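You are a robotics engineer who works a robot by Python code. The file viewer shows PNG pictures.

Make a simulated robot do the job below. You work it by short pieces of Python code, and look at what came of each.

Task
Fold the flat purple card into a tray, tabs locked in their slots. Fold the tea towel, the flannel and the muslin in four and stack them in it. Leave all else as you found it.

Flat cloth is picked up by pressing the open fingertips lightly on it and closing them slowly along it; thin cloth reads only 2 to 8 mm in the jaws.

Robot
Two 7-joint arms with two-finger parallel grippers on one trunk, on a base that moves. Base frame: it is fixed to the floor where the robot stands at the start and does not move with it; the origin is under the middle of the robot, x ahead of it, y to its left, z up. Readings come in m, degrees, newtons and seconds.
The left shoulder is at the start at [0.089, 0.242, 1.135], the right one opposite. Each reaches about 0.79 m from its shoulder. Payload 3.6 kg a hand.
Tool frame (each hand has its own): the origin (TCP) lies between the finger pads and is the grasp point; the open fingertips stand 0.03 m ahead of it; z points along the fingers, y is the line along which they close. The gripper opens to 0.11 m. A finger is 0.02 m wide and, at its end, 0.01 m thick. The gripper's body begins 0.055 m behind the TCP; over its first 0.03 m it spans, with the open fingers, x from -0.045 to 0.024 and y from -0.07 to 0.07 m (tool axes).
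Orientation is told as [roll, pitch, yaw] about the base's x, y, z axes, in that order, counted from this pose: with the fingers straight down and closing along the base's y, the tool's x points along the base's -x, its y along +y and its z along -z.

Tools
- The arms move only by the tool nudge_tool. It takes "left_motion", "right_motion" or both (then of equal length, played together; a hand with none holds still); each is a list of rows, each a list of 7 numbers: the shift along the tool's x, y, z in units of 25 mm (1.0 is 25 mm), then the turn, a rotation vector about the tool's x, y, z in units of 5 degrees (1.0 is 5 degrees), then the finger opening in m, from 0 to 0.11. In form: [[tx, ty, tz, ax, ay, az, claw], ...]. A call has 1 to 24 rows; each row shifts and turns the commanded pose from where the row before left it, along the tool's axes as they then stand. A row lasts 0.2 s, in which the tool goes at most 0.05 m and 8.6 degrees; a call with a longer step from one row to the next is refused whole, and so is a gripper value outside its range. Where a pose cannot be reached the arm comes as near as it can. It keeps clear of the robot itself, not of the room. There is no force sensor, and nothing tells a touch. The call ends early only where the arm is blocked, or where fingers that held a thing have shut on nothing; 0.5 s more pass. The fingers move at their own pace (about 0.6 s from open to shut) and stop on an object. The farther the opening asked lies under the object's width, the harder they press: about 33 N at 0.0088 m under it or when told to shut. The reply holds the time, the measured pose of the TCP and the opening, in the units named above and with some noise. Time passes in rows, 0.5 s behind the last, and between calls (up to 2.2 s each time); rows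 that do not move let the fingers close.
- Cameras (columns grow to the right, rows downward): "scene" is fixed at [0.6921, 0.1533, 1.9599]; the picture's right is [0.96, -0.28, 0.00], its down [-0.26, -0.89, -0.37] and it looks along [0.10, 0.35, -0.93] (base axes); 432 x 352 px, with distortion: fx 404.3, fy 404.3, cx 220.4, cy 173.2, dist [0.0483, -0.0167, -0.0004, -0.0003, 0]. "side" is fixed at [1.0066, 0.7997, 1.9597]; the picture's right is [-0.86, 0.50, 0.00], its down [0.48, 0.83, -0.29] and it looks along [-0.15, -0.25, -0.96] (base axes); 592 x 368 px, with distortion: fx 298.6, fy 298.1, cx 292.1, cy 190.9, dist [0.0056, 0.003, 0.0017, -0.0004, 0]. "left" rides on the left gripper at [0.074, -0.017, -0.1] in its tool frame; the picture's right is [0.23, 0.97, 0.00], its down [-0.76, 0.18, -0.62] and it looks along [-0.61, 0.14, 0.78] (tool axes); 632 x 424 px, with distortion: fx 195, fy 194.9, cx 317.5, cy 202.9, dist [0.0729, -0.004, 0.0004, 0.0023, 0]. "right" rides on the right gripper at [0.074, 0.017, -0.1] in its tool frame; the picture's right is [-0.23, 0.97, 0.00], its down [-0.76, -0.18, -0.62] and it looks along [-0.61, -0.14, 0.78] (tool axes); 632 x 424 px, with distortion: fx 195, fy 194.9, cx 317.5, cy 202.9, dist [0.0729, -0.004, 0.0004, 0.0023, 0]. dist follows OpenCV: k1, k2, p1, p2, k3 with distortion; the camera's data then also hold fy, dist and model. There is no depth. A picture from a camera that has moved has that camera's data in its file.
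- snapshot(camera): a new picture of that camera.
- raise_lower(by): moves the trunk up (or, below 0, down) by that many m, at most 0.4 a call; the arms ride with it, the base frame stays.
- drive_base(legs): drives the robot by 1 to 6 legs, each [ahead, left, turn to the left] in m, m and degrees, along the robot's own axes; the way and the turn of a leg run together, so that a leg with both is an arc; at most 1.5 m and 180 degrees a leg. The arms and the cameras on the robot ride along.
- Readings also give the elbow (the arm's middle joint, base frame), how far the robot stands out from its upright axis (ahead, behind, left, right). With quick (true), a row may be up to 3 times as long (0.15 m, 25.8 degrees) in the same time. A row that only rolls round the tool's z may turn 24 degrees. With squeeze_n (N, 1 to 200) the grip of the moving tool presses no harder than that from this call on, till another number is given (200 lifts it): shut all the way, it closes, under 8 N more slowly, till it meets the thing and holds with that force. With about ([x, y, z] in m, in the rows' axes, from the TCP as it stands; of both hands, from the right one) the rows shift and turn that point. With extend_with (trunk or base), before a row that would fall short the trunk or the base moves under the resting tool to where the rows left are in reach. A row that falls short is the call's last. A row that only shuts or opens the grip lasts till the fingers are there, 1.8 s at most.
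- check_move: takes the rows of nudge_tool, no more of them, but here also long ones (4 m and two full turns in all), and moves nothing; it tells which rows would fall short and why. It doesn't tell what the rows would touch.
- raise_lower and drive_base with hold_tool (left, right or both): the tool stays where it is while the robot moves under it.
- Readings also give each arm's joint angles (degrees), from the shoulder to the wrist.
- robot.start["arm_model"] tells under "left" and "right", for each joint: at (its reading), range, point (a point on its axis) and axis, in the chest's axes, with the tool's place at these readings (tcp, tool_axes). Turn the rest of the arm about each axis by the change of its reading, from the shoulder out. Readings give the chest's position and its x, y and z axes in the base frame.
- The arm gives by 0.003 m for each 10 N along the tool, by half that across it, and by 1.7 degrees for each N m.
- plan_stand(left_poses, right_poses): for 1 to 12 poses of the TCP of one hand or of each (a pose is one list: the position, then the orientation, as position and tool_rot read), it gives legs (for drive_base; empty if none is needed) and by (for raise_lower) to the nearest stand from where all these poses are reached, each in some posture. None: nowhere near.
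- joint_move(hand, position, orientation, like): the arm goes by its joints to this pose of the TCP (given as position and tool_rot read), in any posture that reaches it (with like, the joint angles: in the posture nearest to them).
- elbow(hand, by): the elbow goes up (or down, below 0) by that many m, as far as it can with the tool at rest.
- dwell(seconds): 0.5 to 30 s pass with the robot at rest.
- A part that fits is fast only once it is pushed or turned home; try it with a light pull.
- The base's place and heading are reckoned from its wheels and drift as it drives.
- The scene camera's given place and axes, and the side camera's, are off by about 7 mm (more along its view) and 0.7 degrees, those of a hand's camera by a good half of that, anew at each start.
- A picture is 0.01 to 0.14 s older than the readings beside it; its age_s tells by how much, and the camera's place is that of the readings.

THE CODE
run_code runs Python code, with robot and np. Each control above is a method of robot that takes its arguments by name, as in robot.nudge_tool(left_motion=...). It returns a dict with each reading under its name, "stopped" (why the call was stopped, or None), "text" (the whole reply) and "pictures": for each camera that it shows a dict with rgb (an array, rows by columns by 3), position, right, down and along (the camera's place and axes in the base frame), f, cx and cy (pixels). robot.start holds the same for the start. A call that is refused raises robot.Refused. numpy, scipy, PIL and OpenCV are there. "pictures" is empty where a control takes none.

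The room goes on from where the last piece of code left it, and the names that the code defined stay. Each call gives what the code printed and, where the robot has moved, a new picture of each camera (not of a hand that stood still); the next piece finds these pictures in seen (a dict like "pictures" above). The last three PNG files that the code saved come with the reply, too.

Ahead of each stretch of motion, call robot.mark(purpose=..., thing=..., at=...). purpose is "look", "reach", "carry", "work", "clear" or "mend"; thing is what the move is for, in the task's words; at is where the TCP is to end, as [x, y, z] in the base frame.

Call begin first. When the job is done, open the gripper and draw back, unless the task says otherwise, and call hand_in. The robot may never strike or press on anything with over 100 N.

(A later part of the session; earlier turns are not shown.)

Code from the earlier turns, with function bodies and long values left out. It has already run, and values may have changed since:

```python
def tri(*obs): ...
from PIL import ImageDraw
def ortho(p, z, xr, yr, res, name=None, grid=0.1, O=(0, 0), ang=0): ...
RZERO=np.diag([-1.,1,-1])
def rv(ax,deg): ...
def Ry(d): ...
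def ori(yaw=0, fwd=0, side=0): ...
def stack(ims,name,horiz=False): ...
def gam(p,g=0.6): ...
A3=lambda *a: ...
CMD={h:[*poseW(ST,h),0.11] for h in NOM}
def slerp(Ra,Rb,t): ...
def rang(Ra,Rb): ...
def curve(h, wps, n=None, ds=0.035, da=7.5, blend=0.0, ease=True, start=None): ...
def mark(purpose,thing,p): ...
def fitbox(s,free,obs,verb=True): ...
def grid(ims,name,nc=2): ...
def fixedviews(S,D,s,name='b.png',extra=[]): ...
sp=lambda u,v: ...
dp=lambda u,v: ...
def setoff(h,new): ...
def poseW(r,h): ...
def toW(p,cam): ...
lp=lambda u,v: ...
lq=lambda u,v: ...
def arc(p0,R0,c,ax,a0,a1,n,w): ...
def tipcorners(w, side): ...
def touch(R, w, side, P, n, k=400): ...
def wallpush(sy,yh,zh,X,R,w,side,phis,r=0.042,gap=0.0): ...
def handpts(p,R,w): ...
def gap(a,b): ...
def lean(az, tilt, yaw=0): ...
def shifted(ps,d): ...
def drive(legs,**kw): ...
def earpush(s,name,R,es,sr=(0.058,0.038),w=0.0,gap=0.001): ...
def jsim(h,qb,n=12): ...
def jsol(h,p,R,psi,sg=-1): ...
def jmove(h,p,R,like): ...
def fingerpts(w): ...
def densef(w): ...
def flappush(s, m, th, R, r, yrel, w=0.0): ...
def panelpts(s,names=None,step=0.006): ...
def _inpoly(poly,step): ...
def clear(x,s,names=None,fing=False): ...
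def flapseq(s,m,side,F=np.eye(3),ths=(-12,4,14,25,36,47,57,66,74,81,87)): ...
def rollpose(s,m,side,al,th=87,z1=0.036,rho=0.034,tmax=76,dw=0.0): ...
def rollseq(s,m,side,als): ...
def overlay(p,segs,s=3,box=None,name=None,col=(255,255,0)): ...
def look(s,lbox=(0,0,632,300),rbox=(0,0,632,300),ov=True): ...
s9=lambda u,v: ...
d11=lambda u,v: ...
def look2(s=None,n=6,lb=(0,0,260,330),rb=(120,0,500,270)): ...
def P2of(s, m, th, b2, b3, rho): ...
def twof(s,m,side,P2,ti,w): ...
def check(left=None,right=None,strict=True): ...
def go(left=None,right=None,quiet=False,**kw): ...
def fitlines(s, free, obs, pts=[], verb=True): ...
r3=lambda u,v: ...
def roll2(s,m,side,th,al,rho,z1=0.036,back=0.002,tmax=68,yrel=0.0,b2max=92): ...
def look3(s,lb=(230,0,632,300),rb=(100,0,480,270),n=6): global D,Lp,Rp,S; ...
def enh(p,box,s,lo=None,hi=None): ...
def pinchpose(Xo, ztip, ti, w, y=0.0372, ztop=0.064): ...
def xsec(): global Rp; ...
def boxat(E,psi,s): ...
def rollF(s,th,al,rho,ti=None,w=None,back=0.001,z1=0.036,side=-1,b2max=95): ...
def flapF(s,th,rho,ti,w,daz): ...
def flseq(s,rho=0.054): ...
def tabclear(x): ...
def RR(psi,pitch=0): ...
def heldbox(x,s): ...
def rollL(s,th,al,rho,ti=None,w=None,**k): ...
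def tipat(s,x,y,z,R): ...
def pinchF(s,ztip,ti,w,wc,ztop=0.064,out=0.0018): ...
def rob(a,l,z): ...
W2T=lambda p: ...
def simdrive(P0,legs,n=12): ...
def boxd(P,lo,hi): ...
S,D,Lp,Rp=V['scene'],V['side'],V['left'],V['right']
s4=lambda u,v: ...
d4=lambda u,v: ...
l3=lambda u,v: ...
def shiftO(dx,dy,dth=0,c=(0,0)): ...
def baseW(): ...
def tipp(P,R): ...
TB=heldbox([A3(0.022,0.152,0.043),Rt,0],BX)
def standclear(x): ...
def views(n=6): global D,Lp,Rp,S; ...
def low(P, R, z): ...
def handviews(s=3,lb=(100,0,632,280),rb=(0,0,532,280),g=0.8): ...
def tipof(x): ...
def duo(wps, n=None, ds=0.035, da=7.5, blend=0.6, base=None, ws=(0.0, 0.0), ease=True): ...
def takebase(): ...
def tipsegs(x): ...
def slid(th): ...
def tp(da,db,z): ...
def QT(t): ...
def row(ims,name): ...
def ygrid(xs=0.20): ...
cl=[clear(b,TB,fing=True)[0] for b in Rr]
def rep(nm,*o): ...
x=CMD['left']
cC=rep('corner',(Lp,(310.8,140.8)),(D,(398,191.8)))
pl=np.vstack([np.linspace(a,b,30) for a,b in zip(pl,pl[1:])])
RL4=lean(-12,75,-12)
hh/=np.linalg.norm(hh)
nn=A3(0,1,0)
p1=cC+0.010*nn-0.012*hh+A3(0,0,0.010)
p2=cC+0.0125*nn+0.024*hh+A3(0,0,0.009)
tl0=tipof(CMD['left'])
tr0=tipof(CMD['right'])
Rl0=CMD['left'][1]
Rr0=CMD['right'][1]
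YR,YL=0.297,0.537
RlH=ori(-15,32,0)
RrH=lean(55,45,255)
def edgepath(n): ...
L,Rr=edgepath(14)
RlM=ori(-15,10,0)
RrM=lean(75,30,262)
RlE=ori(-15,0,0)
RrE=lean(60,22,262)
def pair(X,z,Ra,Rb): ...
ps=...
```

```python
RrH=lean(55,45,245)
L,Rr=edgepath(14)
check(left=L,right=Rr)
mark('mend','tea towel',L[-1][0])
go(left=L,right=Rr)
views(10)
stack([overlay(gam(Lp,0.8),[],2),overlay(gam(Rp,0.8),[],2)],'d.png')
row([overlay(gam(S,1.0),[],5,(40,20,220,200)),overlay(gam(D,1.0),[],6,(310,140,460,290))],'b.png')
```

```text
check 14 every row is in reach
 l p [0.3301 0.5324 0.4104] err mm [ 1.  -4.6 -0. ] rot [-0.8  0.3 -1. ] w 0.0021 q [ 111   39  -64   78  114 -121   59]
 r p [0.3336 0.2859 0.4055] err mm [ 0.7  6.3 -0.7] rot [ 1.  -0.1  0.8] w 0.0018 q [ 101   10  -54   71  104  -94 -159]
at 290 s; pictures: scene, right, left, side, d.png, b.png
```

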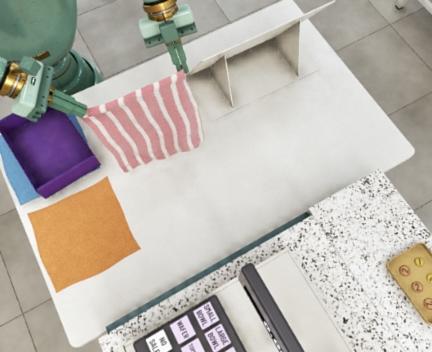

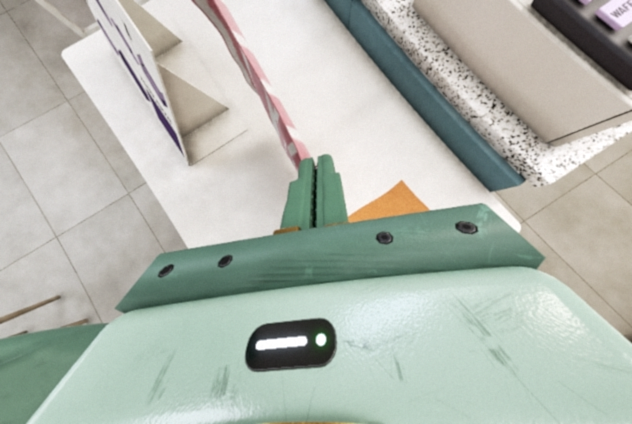

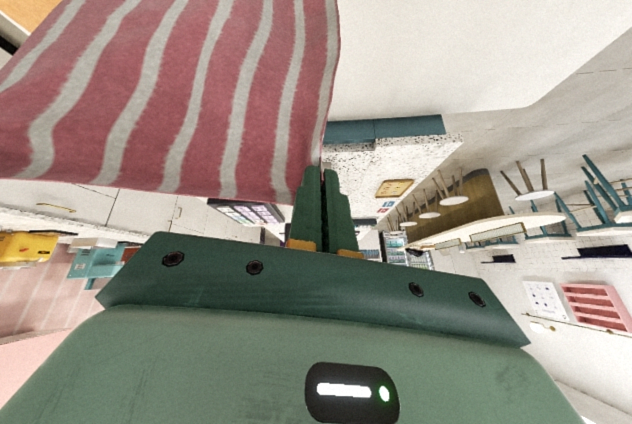

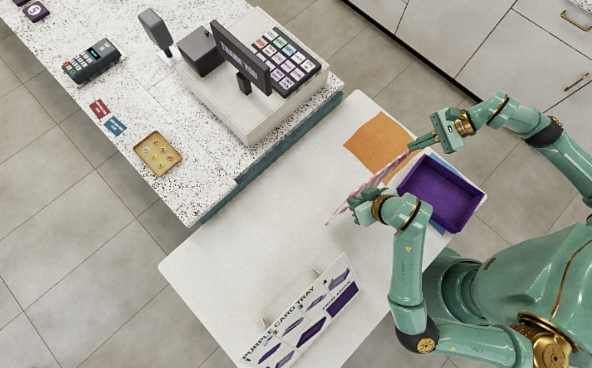

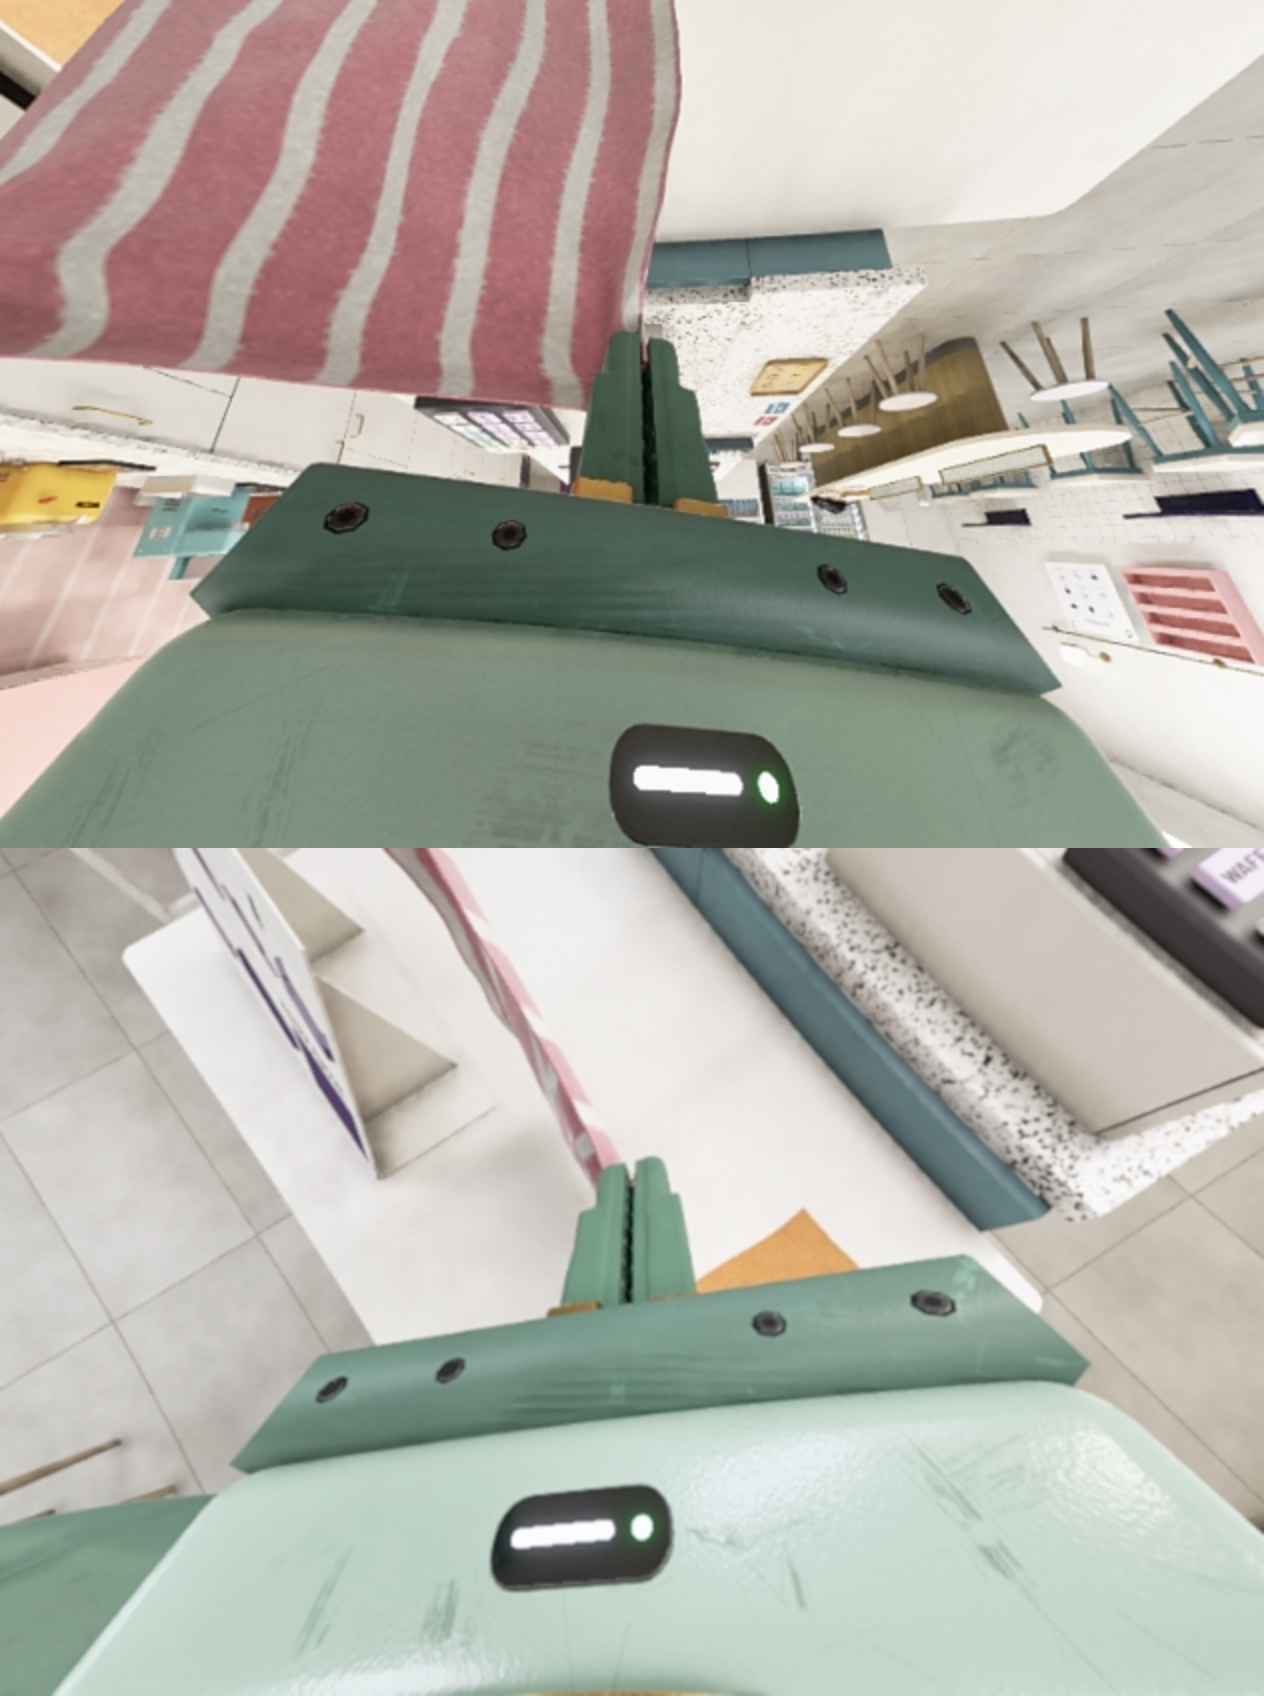

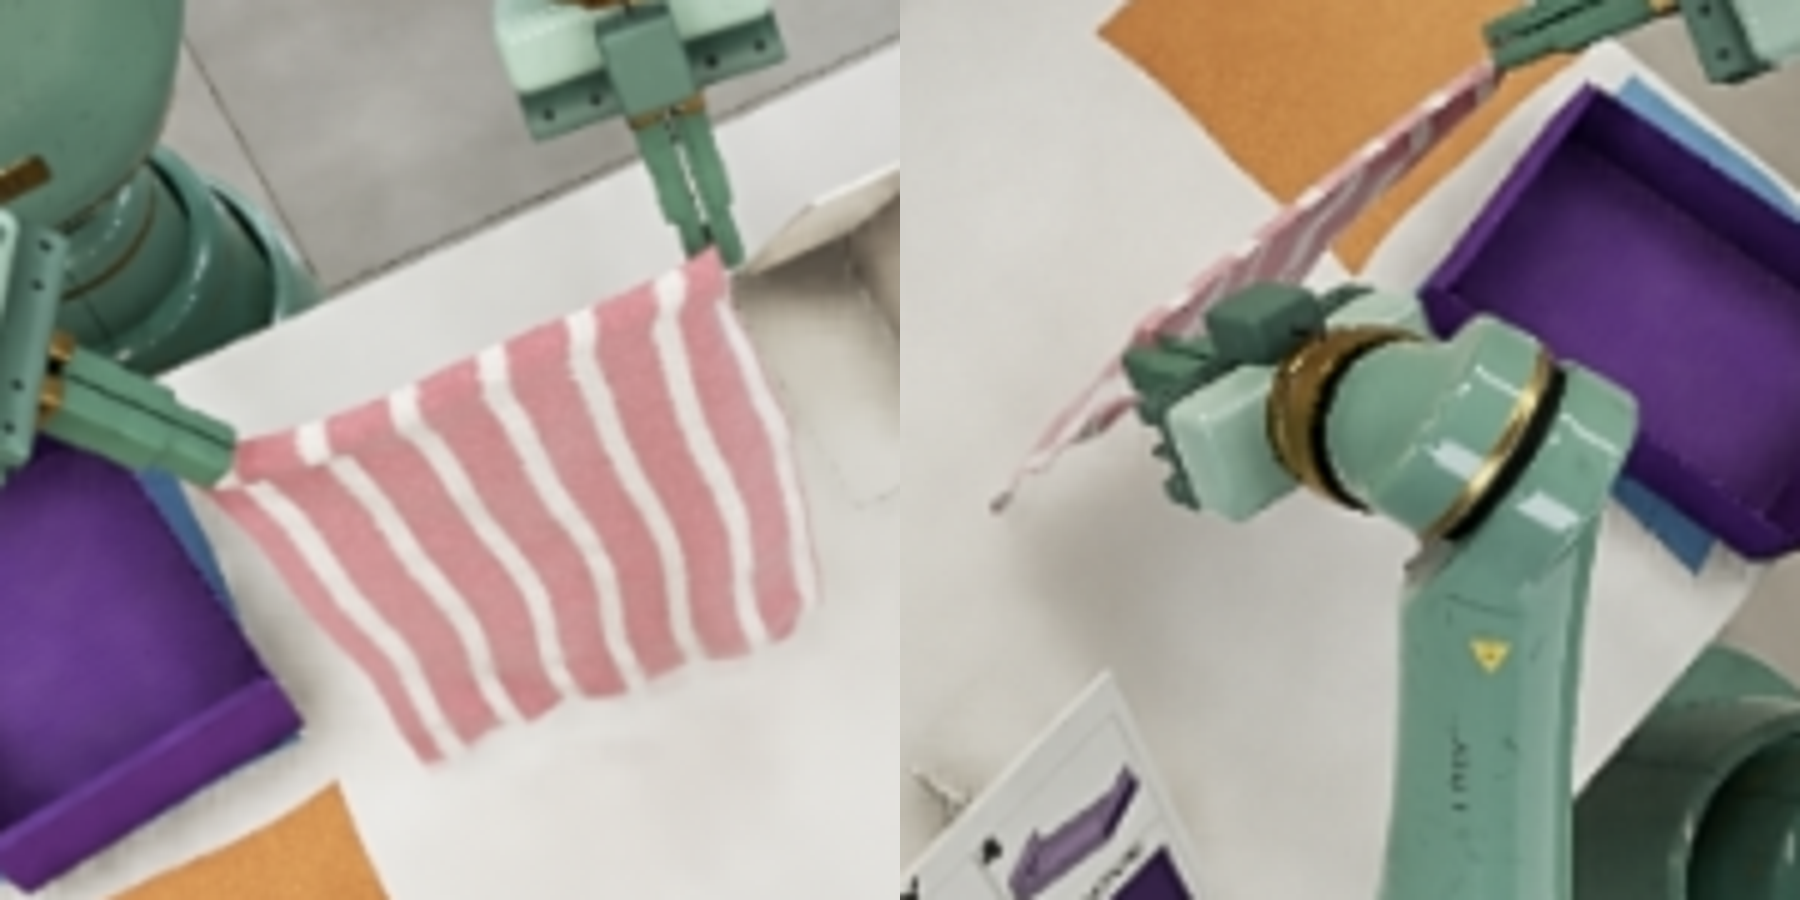

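```python
YR,YL=0.304,0.533
def pair(X,z,Ra,Rb):return [tipp(A3(X,YL,z),Ra),Ra,0.0],[tipp(A3(X,YR,z),Rb),Rb,0.0]
def pairpath(ps,n,blend=0.6,ease=True):
    # both hands follow the same fingertip path; rotations are interpolated along it
    cur=((tipof(CMD['left'])+tipof(CMD['right']))/2);pts=[A3(cur[0],0,cur[2])]+[A3(p[0],0,p[1]) for p in ps]
    Ls=[CMD['left'][1]]+[p[2] for p in ps];Rs_=[CMD['right'][1]]+[p[3] for p in ps]
    s=np.r_[0,np.cumsum([np.linalg.norm(b-a) for a,b in zip(pts,pts[1:])])]
    v=np.ones(n)
    if ease:v[0]=v[-1]=0.5
    L=[];Rr=[]
    def at(u):
        i=min(max(np.searchsorted(s,u)-1,0),len(ps)-1);t=(u-s[i])/(s[i+1]-s[i]);return pts[i]*(1-t)+pts[i+1]*t,i,t
    for u in np.cumsum(v)/v.sum()*s[-1]:
        p_,i,t=at(u);b=min(blend*s[-1]/n,u,s[-1]-u)
        if b>1e-6:p_=np.mean([at(w)[0] for w in np.linspace(u-b,u+b,7)],0)
        a_,b_=pair(p_[0],p_[2],slerp(Ls[i],Ls[i+1],t),slerp(Rs_[i],Rs_[i+1],t));L.append(a_);Rr.append(b_)
    return L,Rr
ps=[(0.325,0.35,ori(-15,30,0),lean(55,45,240)),(0.125,0.168,ori(-18,10,0),lean(75,30,240)),(0.165,0.152,ori(-18,5,0),lean(72,28,238)),(0.225,0.115,ori(-18,0,0),lean(65,25,233)),(0.265,0.075,ori(-18,0,0),lean(55,22,228))]
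L,Rr=pairpath(ps,22)
print(min(standclear(a) for a in L),min(clear(b,TB,fing=True)[0] for b in Rr))
check(left=L,right=Rr)
mark('work','tea towel',L[-1][0])
go(left=L,right=Rr)
views(10)
a=ortho(gam(S,0.8),0.004,(0.0,0.45),(0.2,0.65),0.0006,None,0.05)
b=ortho(gam(D,0.8),0.004,(0.0,0.45),(0.2,0.65),0.0006,None,0.05)
row([a,b],'b.png')
stack([overlay(gam(Lp,0.8),[],2,(0,0,632,280)),overlay(gam(Rp,0.8),[],2,(0,0,632,280))],'d.png')
```

```text
0.034 0.035
check 22 every row is in reach
 l p [0.2664 0.5302 0.1061] err mm [ 1.4 -2.8  1.1] rot [-0.4  0.  -0.1] w 0.0018 q [  86   43  -77   82  116 -112   55]
 r p [0.2582 0.2984 0.1028] err mm [-0.3  3.6 -0. ] rot [0.8 0.  0.7] w 0.0018 q [  79   11  -76   83   90  -89 -133]
at 295 s; pictures: scene, right, left, side, b.png, d.png
```

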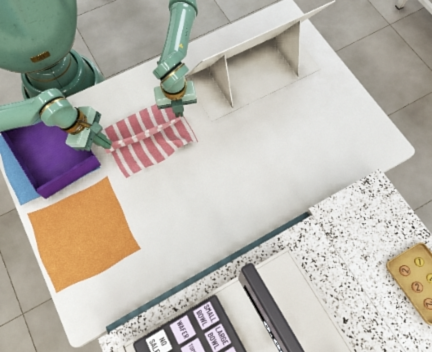

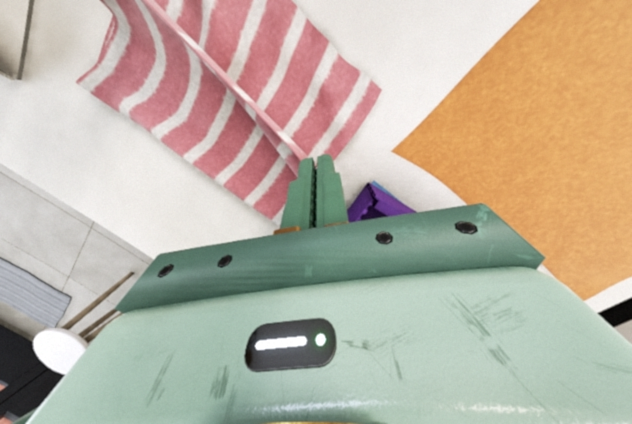

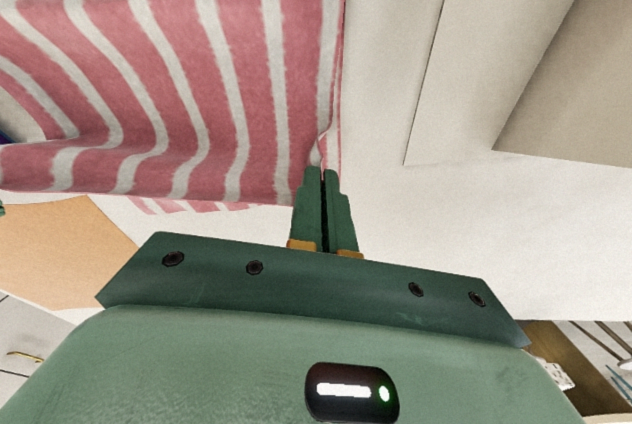

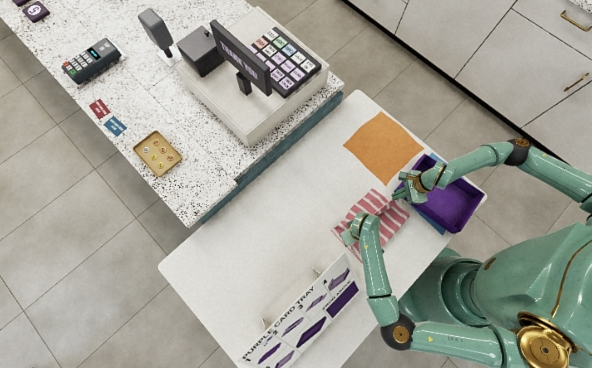

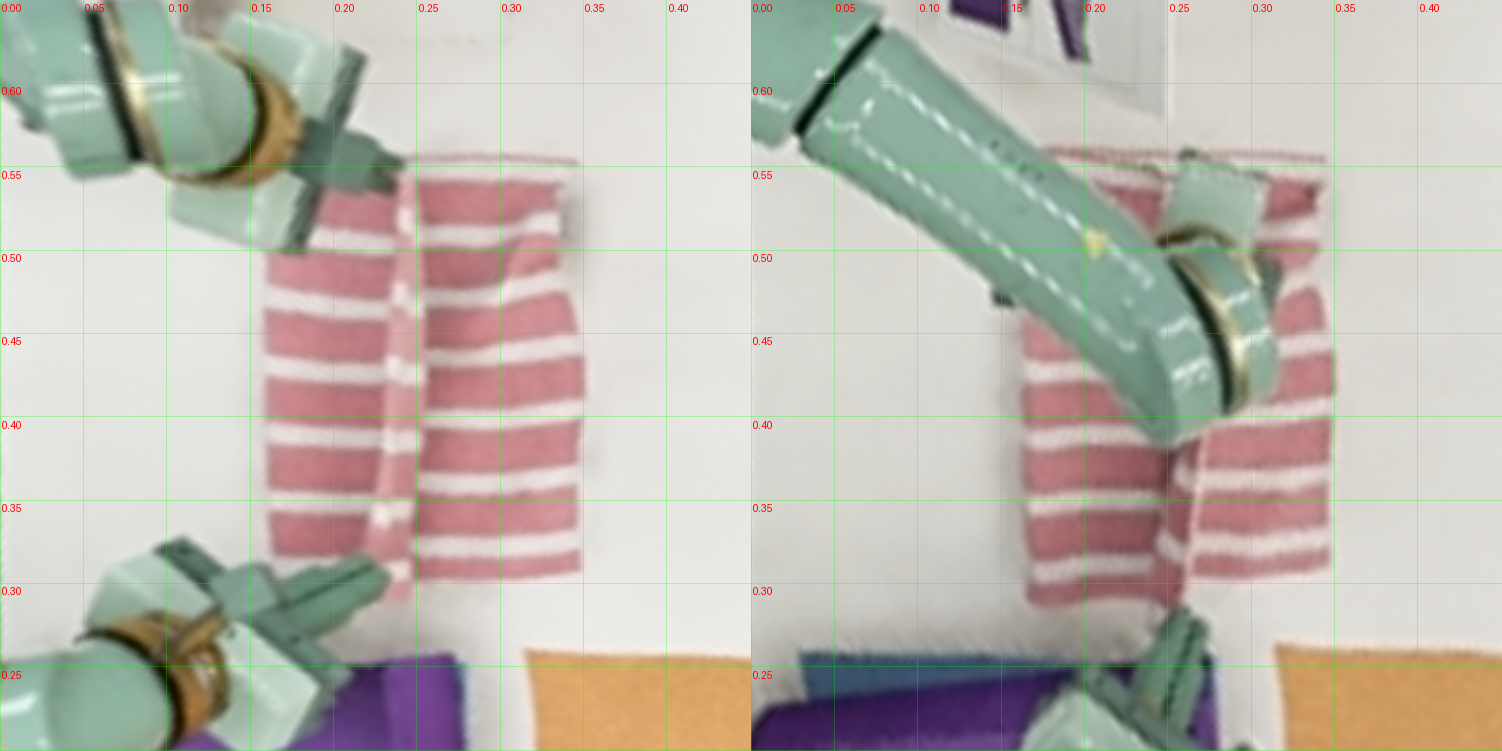

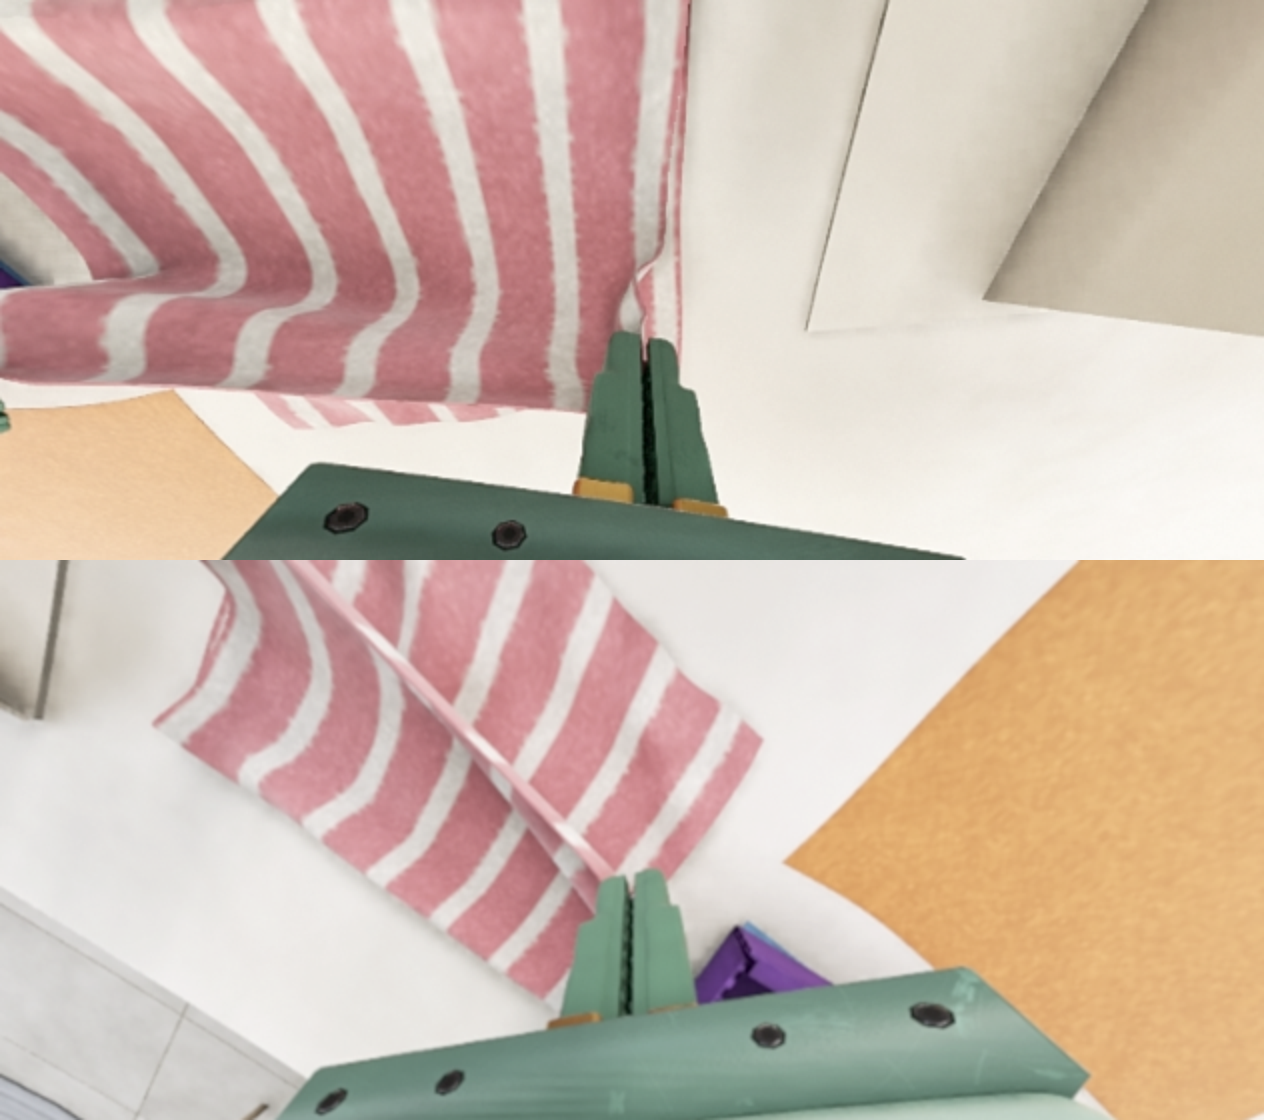

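```python
RlE=ori(-18,0,0);RrE=lean(45,24,226)
L=curve('left',[(tipp(A3(0.295,0.540,0.045),RlE),RlE,0),(tipp(A3(0.314,0.546,0.018),RlE),RlE,0)],n=5,blend=0.5)
Rr=curve('right',[(tipp(A3(0.303,0.313,0.048),RrE),RrE,0),(tipp(A3(0.327,0.319,0.02),RrE),RrE,0)],n=5,blend=0.5)
print([float(standclear(a)) for a in L],[clear(b,TB,fing=True)[0] for b in Rr])
check(left=L,right=Rr)
go(left=L,right=Rr)
views(10)
a=ortho(gam(S,0.8),0.004,(0.1,0.45),(0.25,0.62),0.0005,None,0.05)
b=ortho(gam(D,0.8),0.004,(0.1,0.45),(0.25,0.62),0.0005,None,0.05)
row([a,b],'b.png')
stack([overlay(gam(Lp,0.8),[],2,(0,0,632,280)),overlay(gam(Rp,0.8),[],2,(0,0,632,280))],'d.png')
```

```text
[0.033, 0.025, 0.022, 0.027, 0.032] [0.033, 0.033, 0.038, 0.031, 0.023]
check 5 every row is in reach
 l p [0.3158 0.5438 0.0487] err mm [ 1.8 -2.2  0.7] rot [-0.4  0.1  0.1] w 0.0018 q [  81   33  -74   60  107 -104   39]
 r p [0.3186 0.3133 0.0465] err mm [ 0.2  2.9 -0.9] rot [0.2 0.2 0.7] w 0.0018 q [  76    2  -75   60   80  -78 -147]
at 297 s; pictures: scene, right, left, side, b.png, d.png
```

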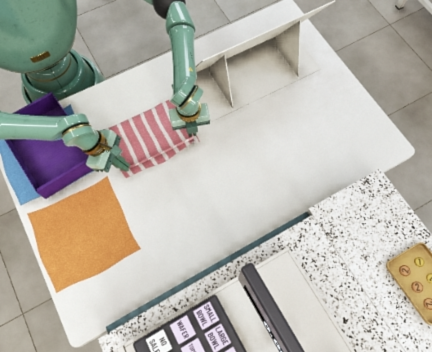

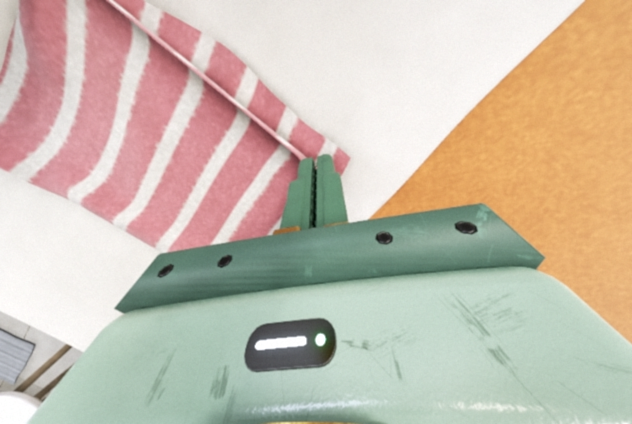

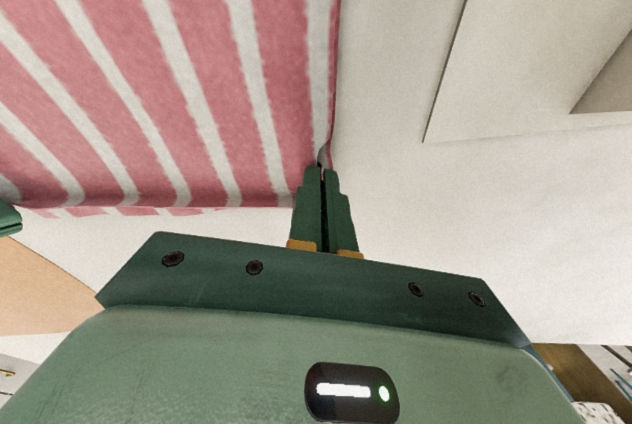

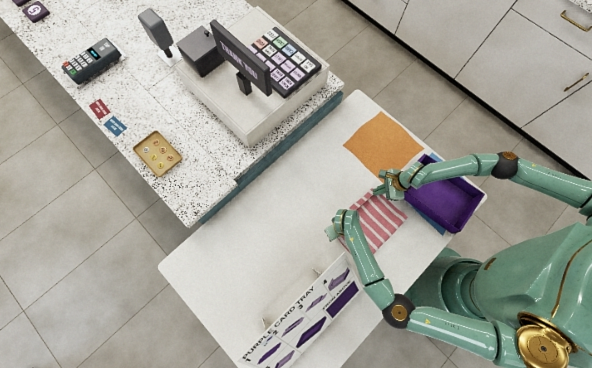

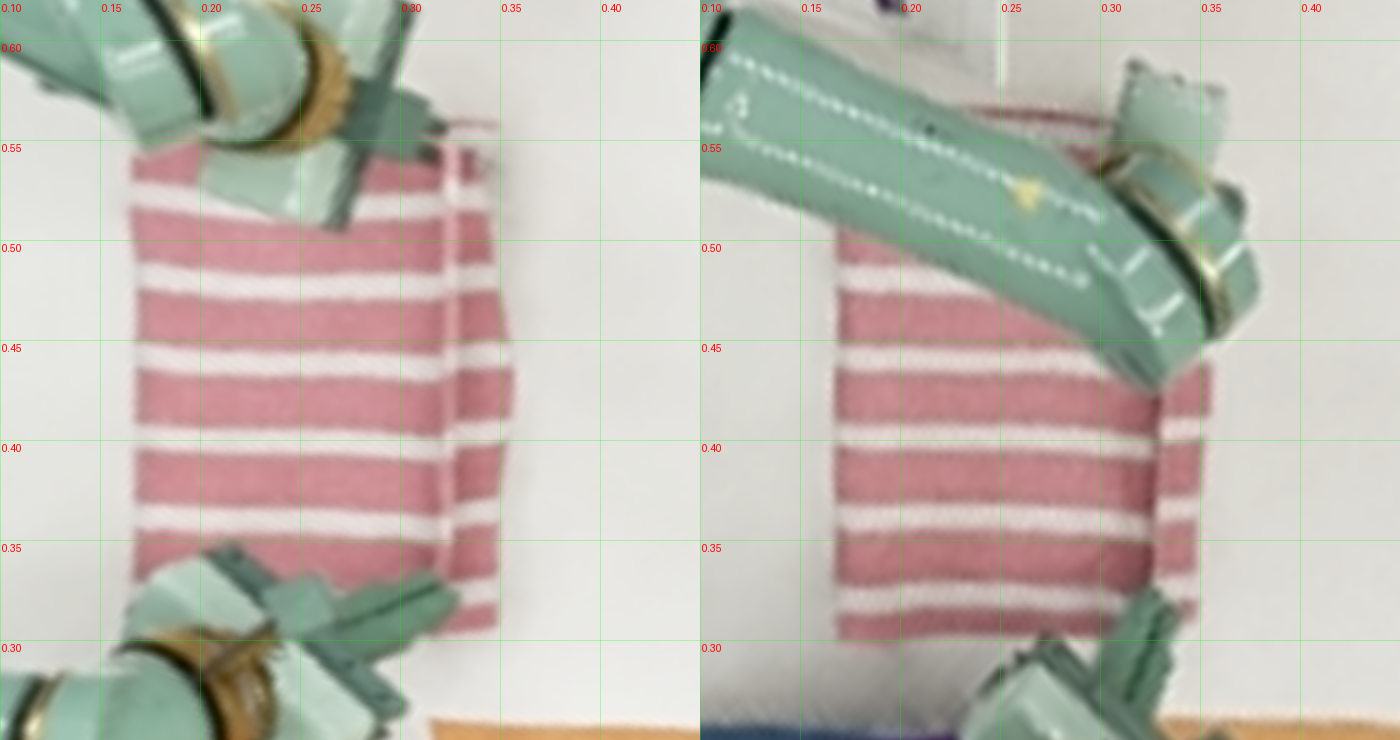

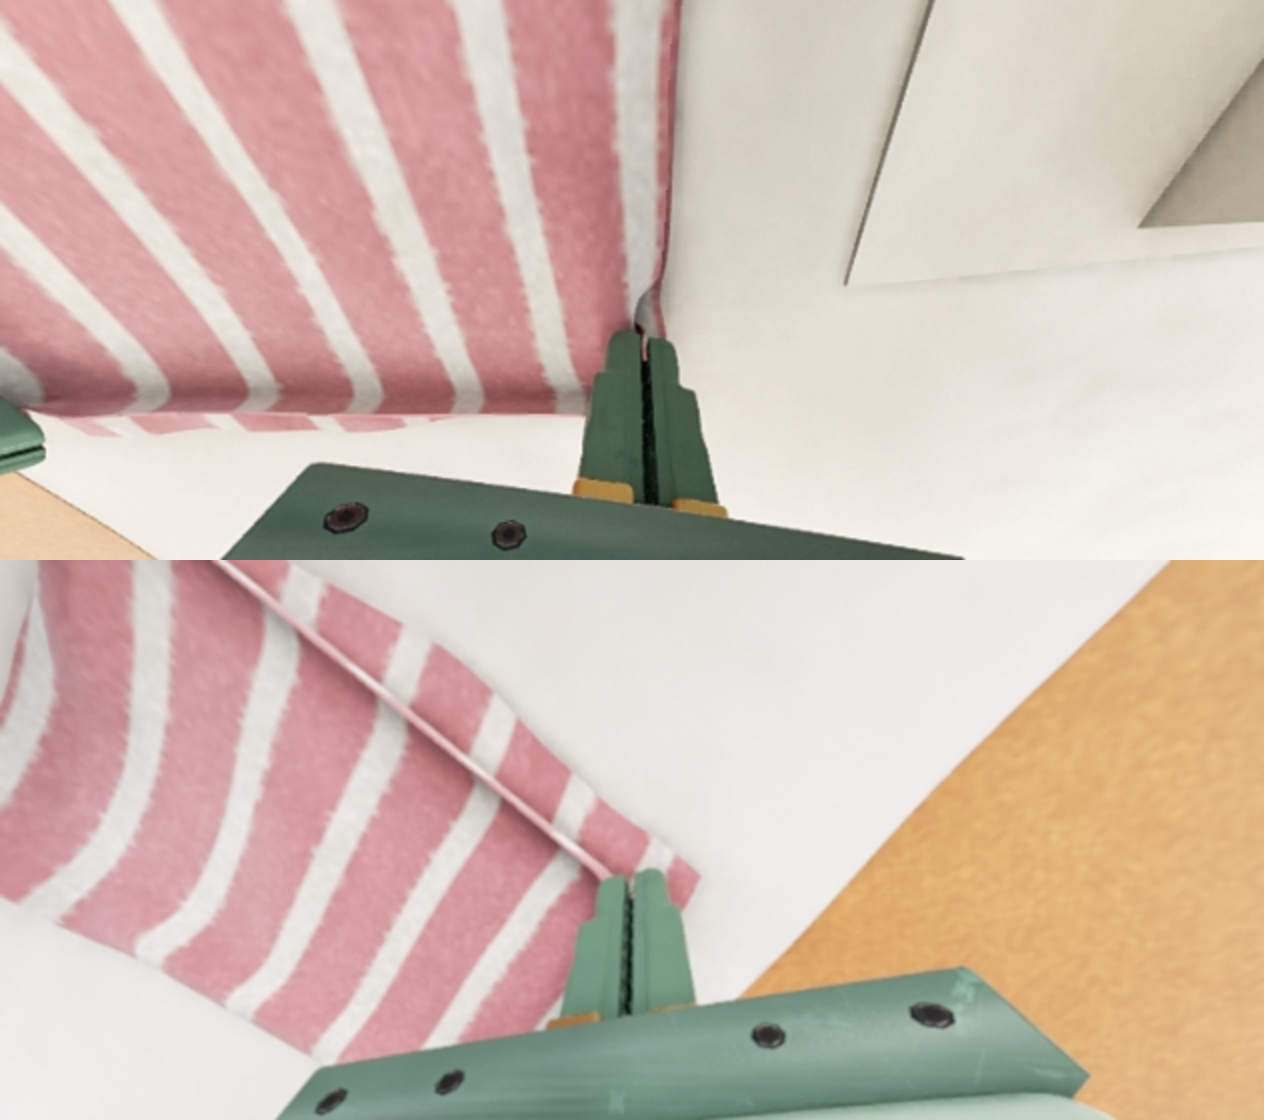

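```python
xl=CMD['left'];xr_=CMD['right']
L=[[xl[0],xl[1],0.014],[xl[0]+A3(0,-0.002,0.004),xl[1],0.02]]
Rr=[[xr_[0],xr_[1],0.014],[xr_[0]-xr_[1][:,2]*0.004,xr_[1],0.02]]
L+=curve('left',[(xl[0]+A3(0.002,-0.012,0.05),xl[1],0.025)],n=3,start=L[-1])
Rr+=curve('right',[(xr_[0]-xr_[1][:,2]*0.035+A3(0,0,0.025),xr_[1],0.025)],n=3,start=Rr[-1])
mark('clear','tea towel',L[-1][0])
go(left=L,right=Rr,quiet=True)
Pn=A3(0.192,0.43,0);Pf=A3(0.335,0.43,0);Rn=Ry(-12)@RZERO;Rf=ori(0)
tr0=tipof(CMD['right']);n=16;Rr=[]
for s in np.linspace(0,1,n+1)[1:]:
    t=s*s*(3-2*s)*0.5+s*0.5;R_=lean(45*(1-t),24*(1-t)+12*t,226*(1-t))
    p_=tr0*(1-t)+(Pn+A3(0,0,0.05))*t+A3(-0.04,-0.03,0.025)*np.sin(np.pi*t);Rr.append([tipp(p_,R_),R_,0.025+0.025*t])
L=[list(CMD['left'])]*7+curve('left',[(low(Pf,Rf,0.05),Rf,0.05)],n=n-7)
gs=[round(float(gap(a,b)),3) for a,b in zip(L,Rr)];print(gs,max(rang(a[1],b[1]) for a,b in zip(Rr,Rr[1:])));assert min(gs)>0.025
print([clear(b,TB,fing=True)[0] for b in Rr])
check(left=L,right=Rr)
mark('reach','tea towel',L[-1][0])
go(left=L,right=Rr,quick=True)
views(10)
a=ortho(gam(S,0.8),0.004,(0.1,0.45),(0.25,0.62),0.0005,None,0.05)
b=ortho(gam(D,0.8),0.004,(0.1,0.45),(0.25,0.62),0.0005,None,0.05)
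row([a,b],'b.png')
a=ortho(gam(Rp,0.8),0.008,(0.1,0.45),(0.25,0.62),0.0005,None,0.05)
b=ortho(gam(Lp,0.8),0.005,(0.1,0.45),(0.25,0.62),0.0005,None,0.05)
row([a,b],'a.png')
```

```text
[0.112, 0.12, 0.132, 0.132, 0.135, 0.127, 0.123, 0.116, 0.106, 0.092, 0.069, 0.046, 0.031, 0.02, 0.025, 0.034] 17.49491200674429
Traceback (most recent call last):
  File "code175", line 15, in <module>
    gs=[round(float(gap(a,b)),3) for a,b in zip(L,Rr)];print(gs,max(rang(a[1],b[1]) for a,b in zip(Rr,Rr[1:])));assert min(gs)>0.025
                                                                                                                       ^^^^^^^^^^^^^
AssertionError
at 298 s; pictures: scene, right, left, side
```

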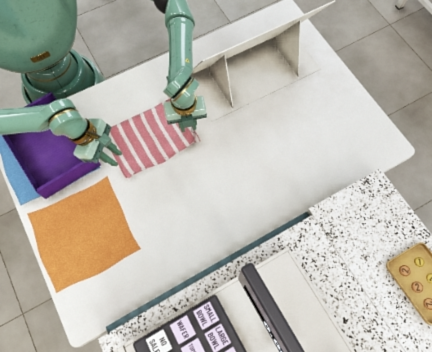

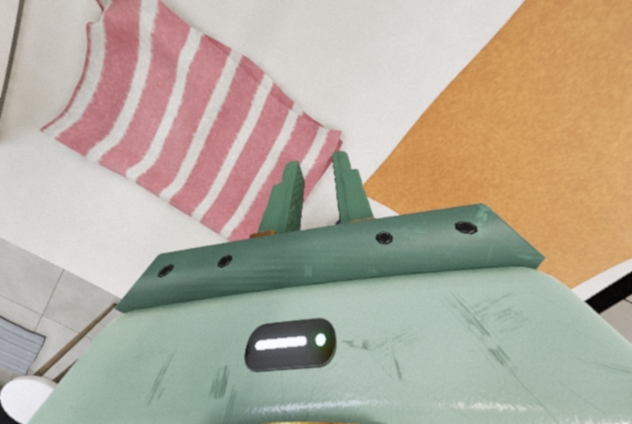

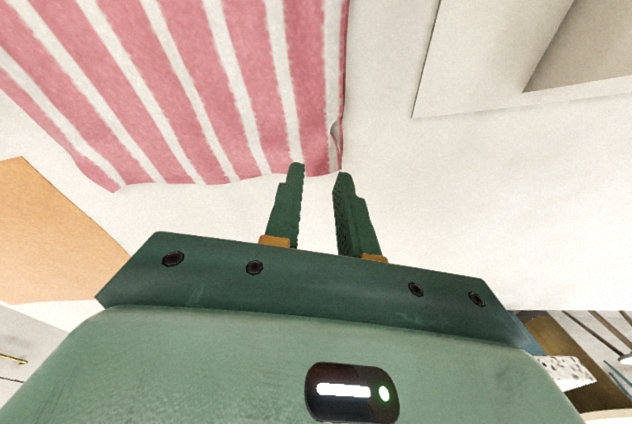

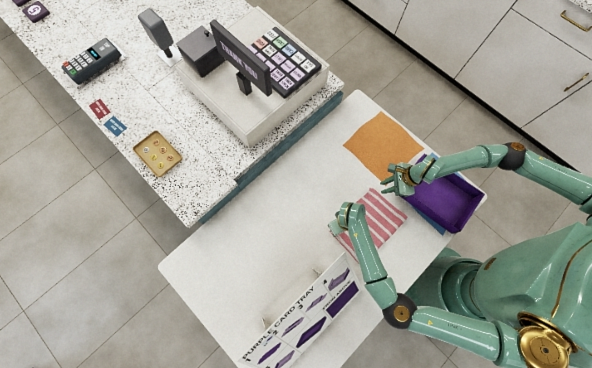

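```python
views(10)
a=ortho(gam(S,0.8),0.004,(0.1,0.45),(0.25,0.62),0.0005,None,0.05)
b=ortho(gam(D,0.8),0.004,(0.1,0.45),(0.25,0.62),0.0005,None,0.05)
row([a,b],'b.png')
a=ortho(gam(Rp,0.8),0.005,(0.1,0.45),(0.25,0.62),0.0005,None,0.05)
b=ortho(gam(Lp,0.8),0.005,(0.1,0.45),(0.25,0.62),0.0005,None,0.05)
row([a,b],'a.png')
row([overlay(gam(Rp,0.8),[],3,(30,0,380,250)),overlay(gam(Lp,0.8),[],6,(260,80,390,205))],'d.png')
```

```text
at 298 s; pictures: b.png, a.png, d.png
```

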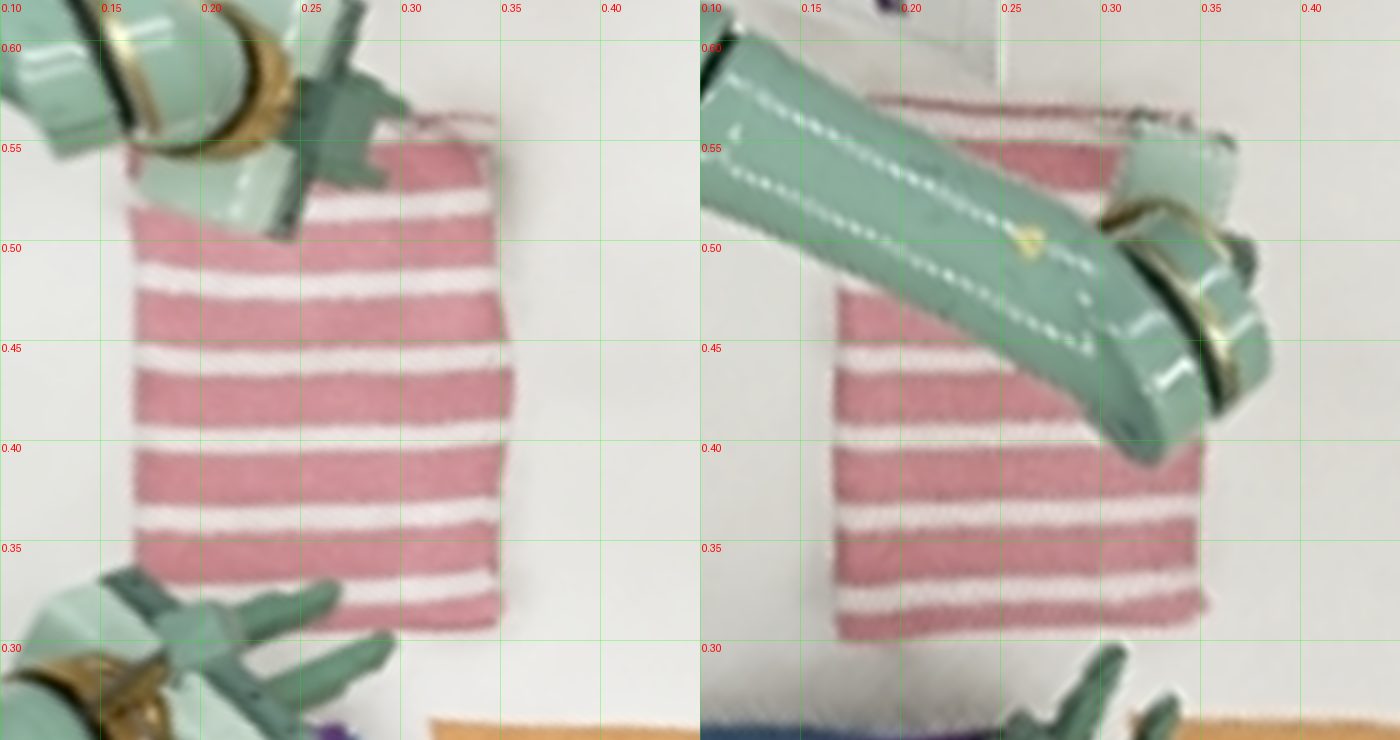

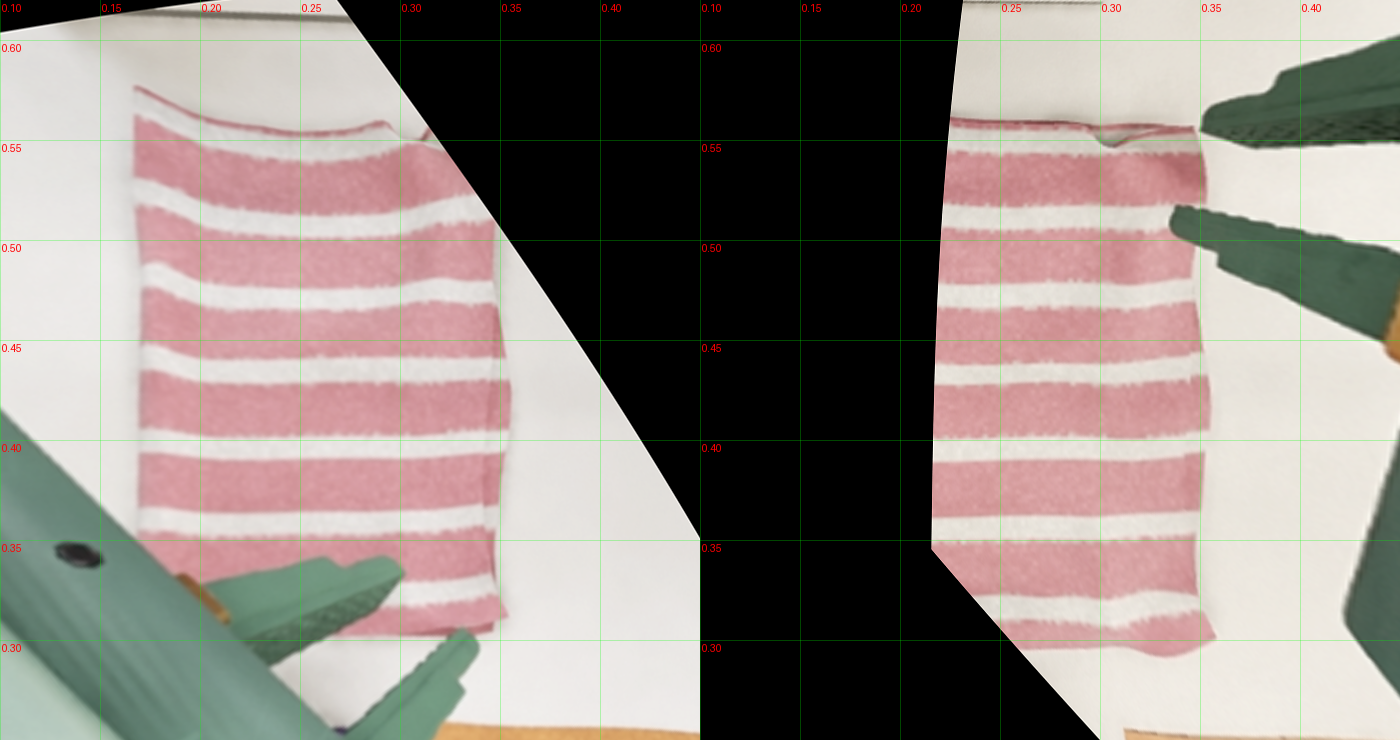

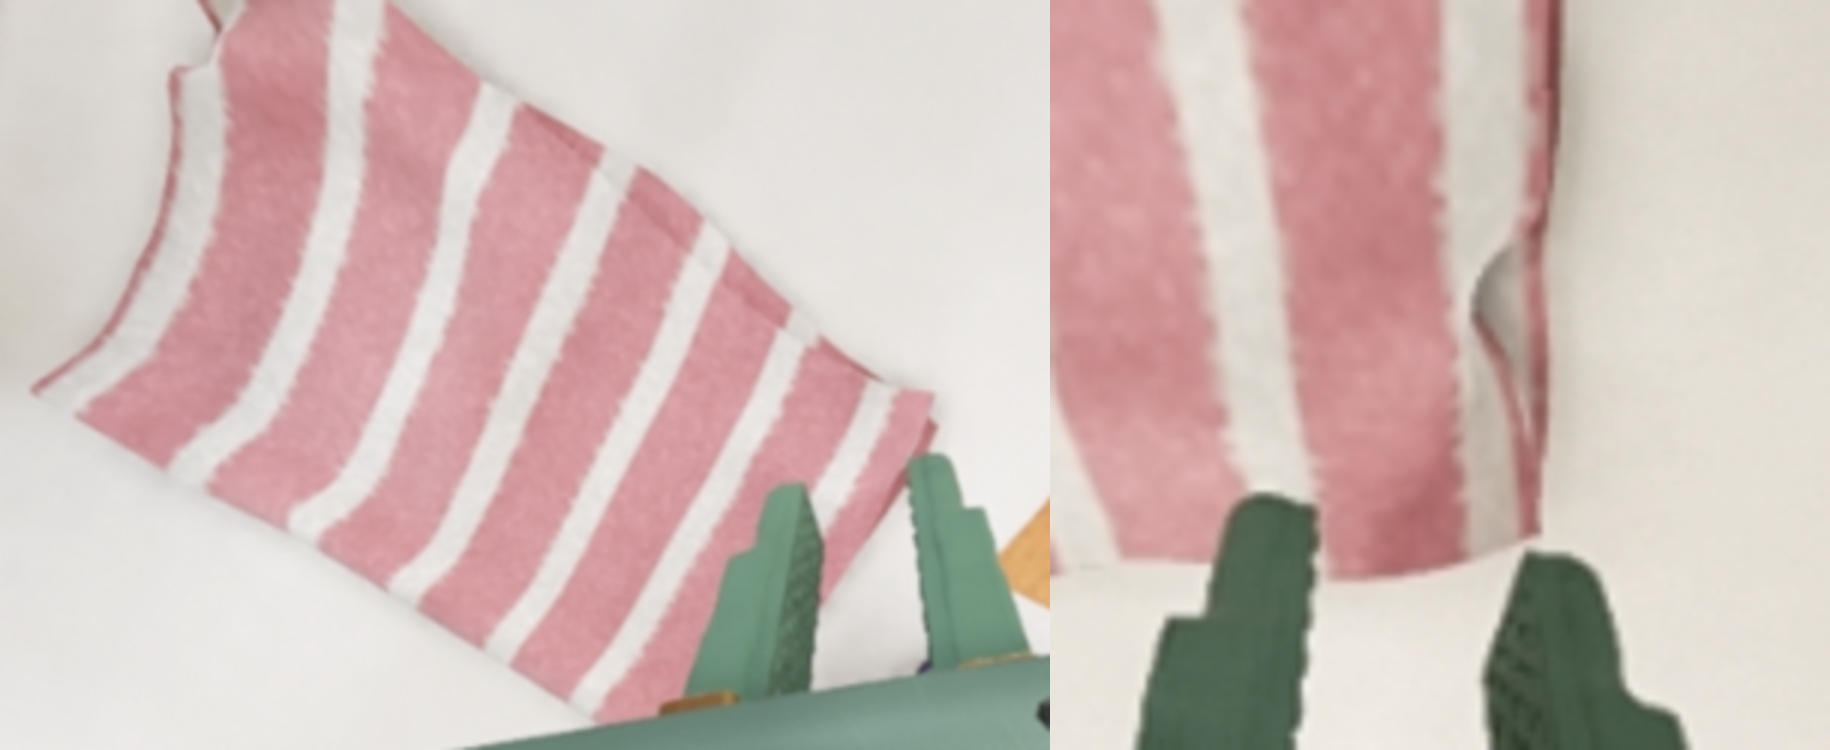

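```python
Pn=A3(0.192,0.431,0);Pf=A3(0.333,0.430,0);Rn=Ry(-12)@RZERO;Rf=ori(0)
tr0=tipof(CMD['right']);n=15;Rr=[]
for s in np.linspace(0,1,n+1)[1:]:
    t=s*s*(3-2*s)*0.5+s*0.5;R_=lean(45*(1-t),24*(1-t)+12*t,226*(1-t))
    p_=tr0*(1-t)+(Pn+A3(0,0,0.04))*t+A3(-0.04,-0.03,0.025)*np.sin(np.pi*t);Rr.append([tipp(p_,R_),R_,0.025+0.025*t])
L=[list(CMD['left'])]*11+curve('left',[(low(Pf,Rf,0.03),Rf,0.05)],n=6)
Rr+=[Rr[-1]]*(len(L)-len(Rr))
gs=[round(float(gap(a,b)),3) for a,b in zip(L,Rr)];print(gs,max(rang(a[1],b[1]) for a,b in zip(Rr,Rr[1:])));assert min(gs)>0.025
cl=[clear(b,TB,fing=True)[0] for b in Rr];print(min(cl));assert min(cl)>0.02
check(left=L,right=Rr)
mark('reach','tea towel',L[-1][0])
go(left=L,right=Rr,quick=True)
views(10)
def fingerview(p,h,xr,yr,z=0.005,res=0.00015,P=None):
    I=ortho(gam(p,0.8),z,xr,yr,res,None,0.01);d=ImageDraw.Draw(I)
    for a,b in tipsegs(CMD[h] if P is None else P):d.line([((a[0]-xr[0])/res,(yr[1]-a[1])/res),((b[0]-xr[0])/res,(yr[1]-b[1])/res)],fill=(0,0,255))
    return I
row([fingerview(Rp,'right',(0.14,0.25),(0.37,0.49),0.010),fingerview(Lp,'left',(0.27,0.38),(0.37,0.49))],'a.png')
```

```text
[0.112, 0.121, 0.131, 0.132, 0.132, 0.125, 0.121, 0.121, 0.123, 0.113, 0.105, 0.08, 0.048, 0.024, 0.028, 0.022, 0.03] 18.695533735495935
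Traceback (most recent call last):
  File "code177", line 9, in <module>
    gs=[round(float(gap(a,b)),3) for a,b in zip(L,Rr)];print(gs,max(rang(a[1],b[1]) for a,b in zip(Rr,Rr[1:])));assert min(gs)>0.025
                                                                                                                       ^^^^^^^^^^^^^
AssertionError
at 298 s; pictures: none, as the robot has not moved
```

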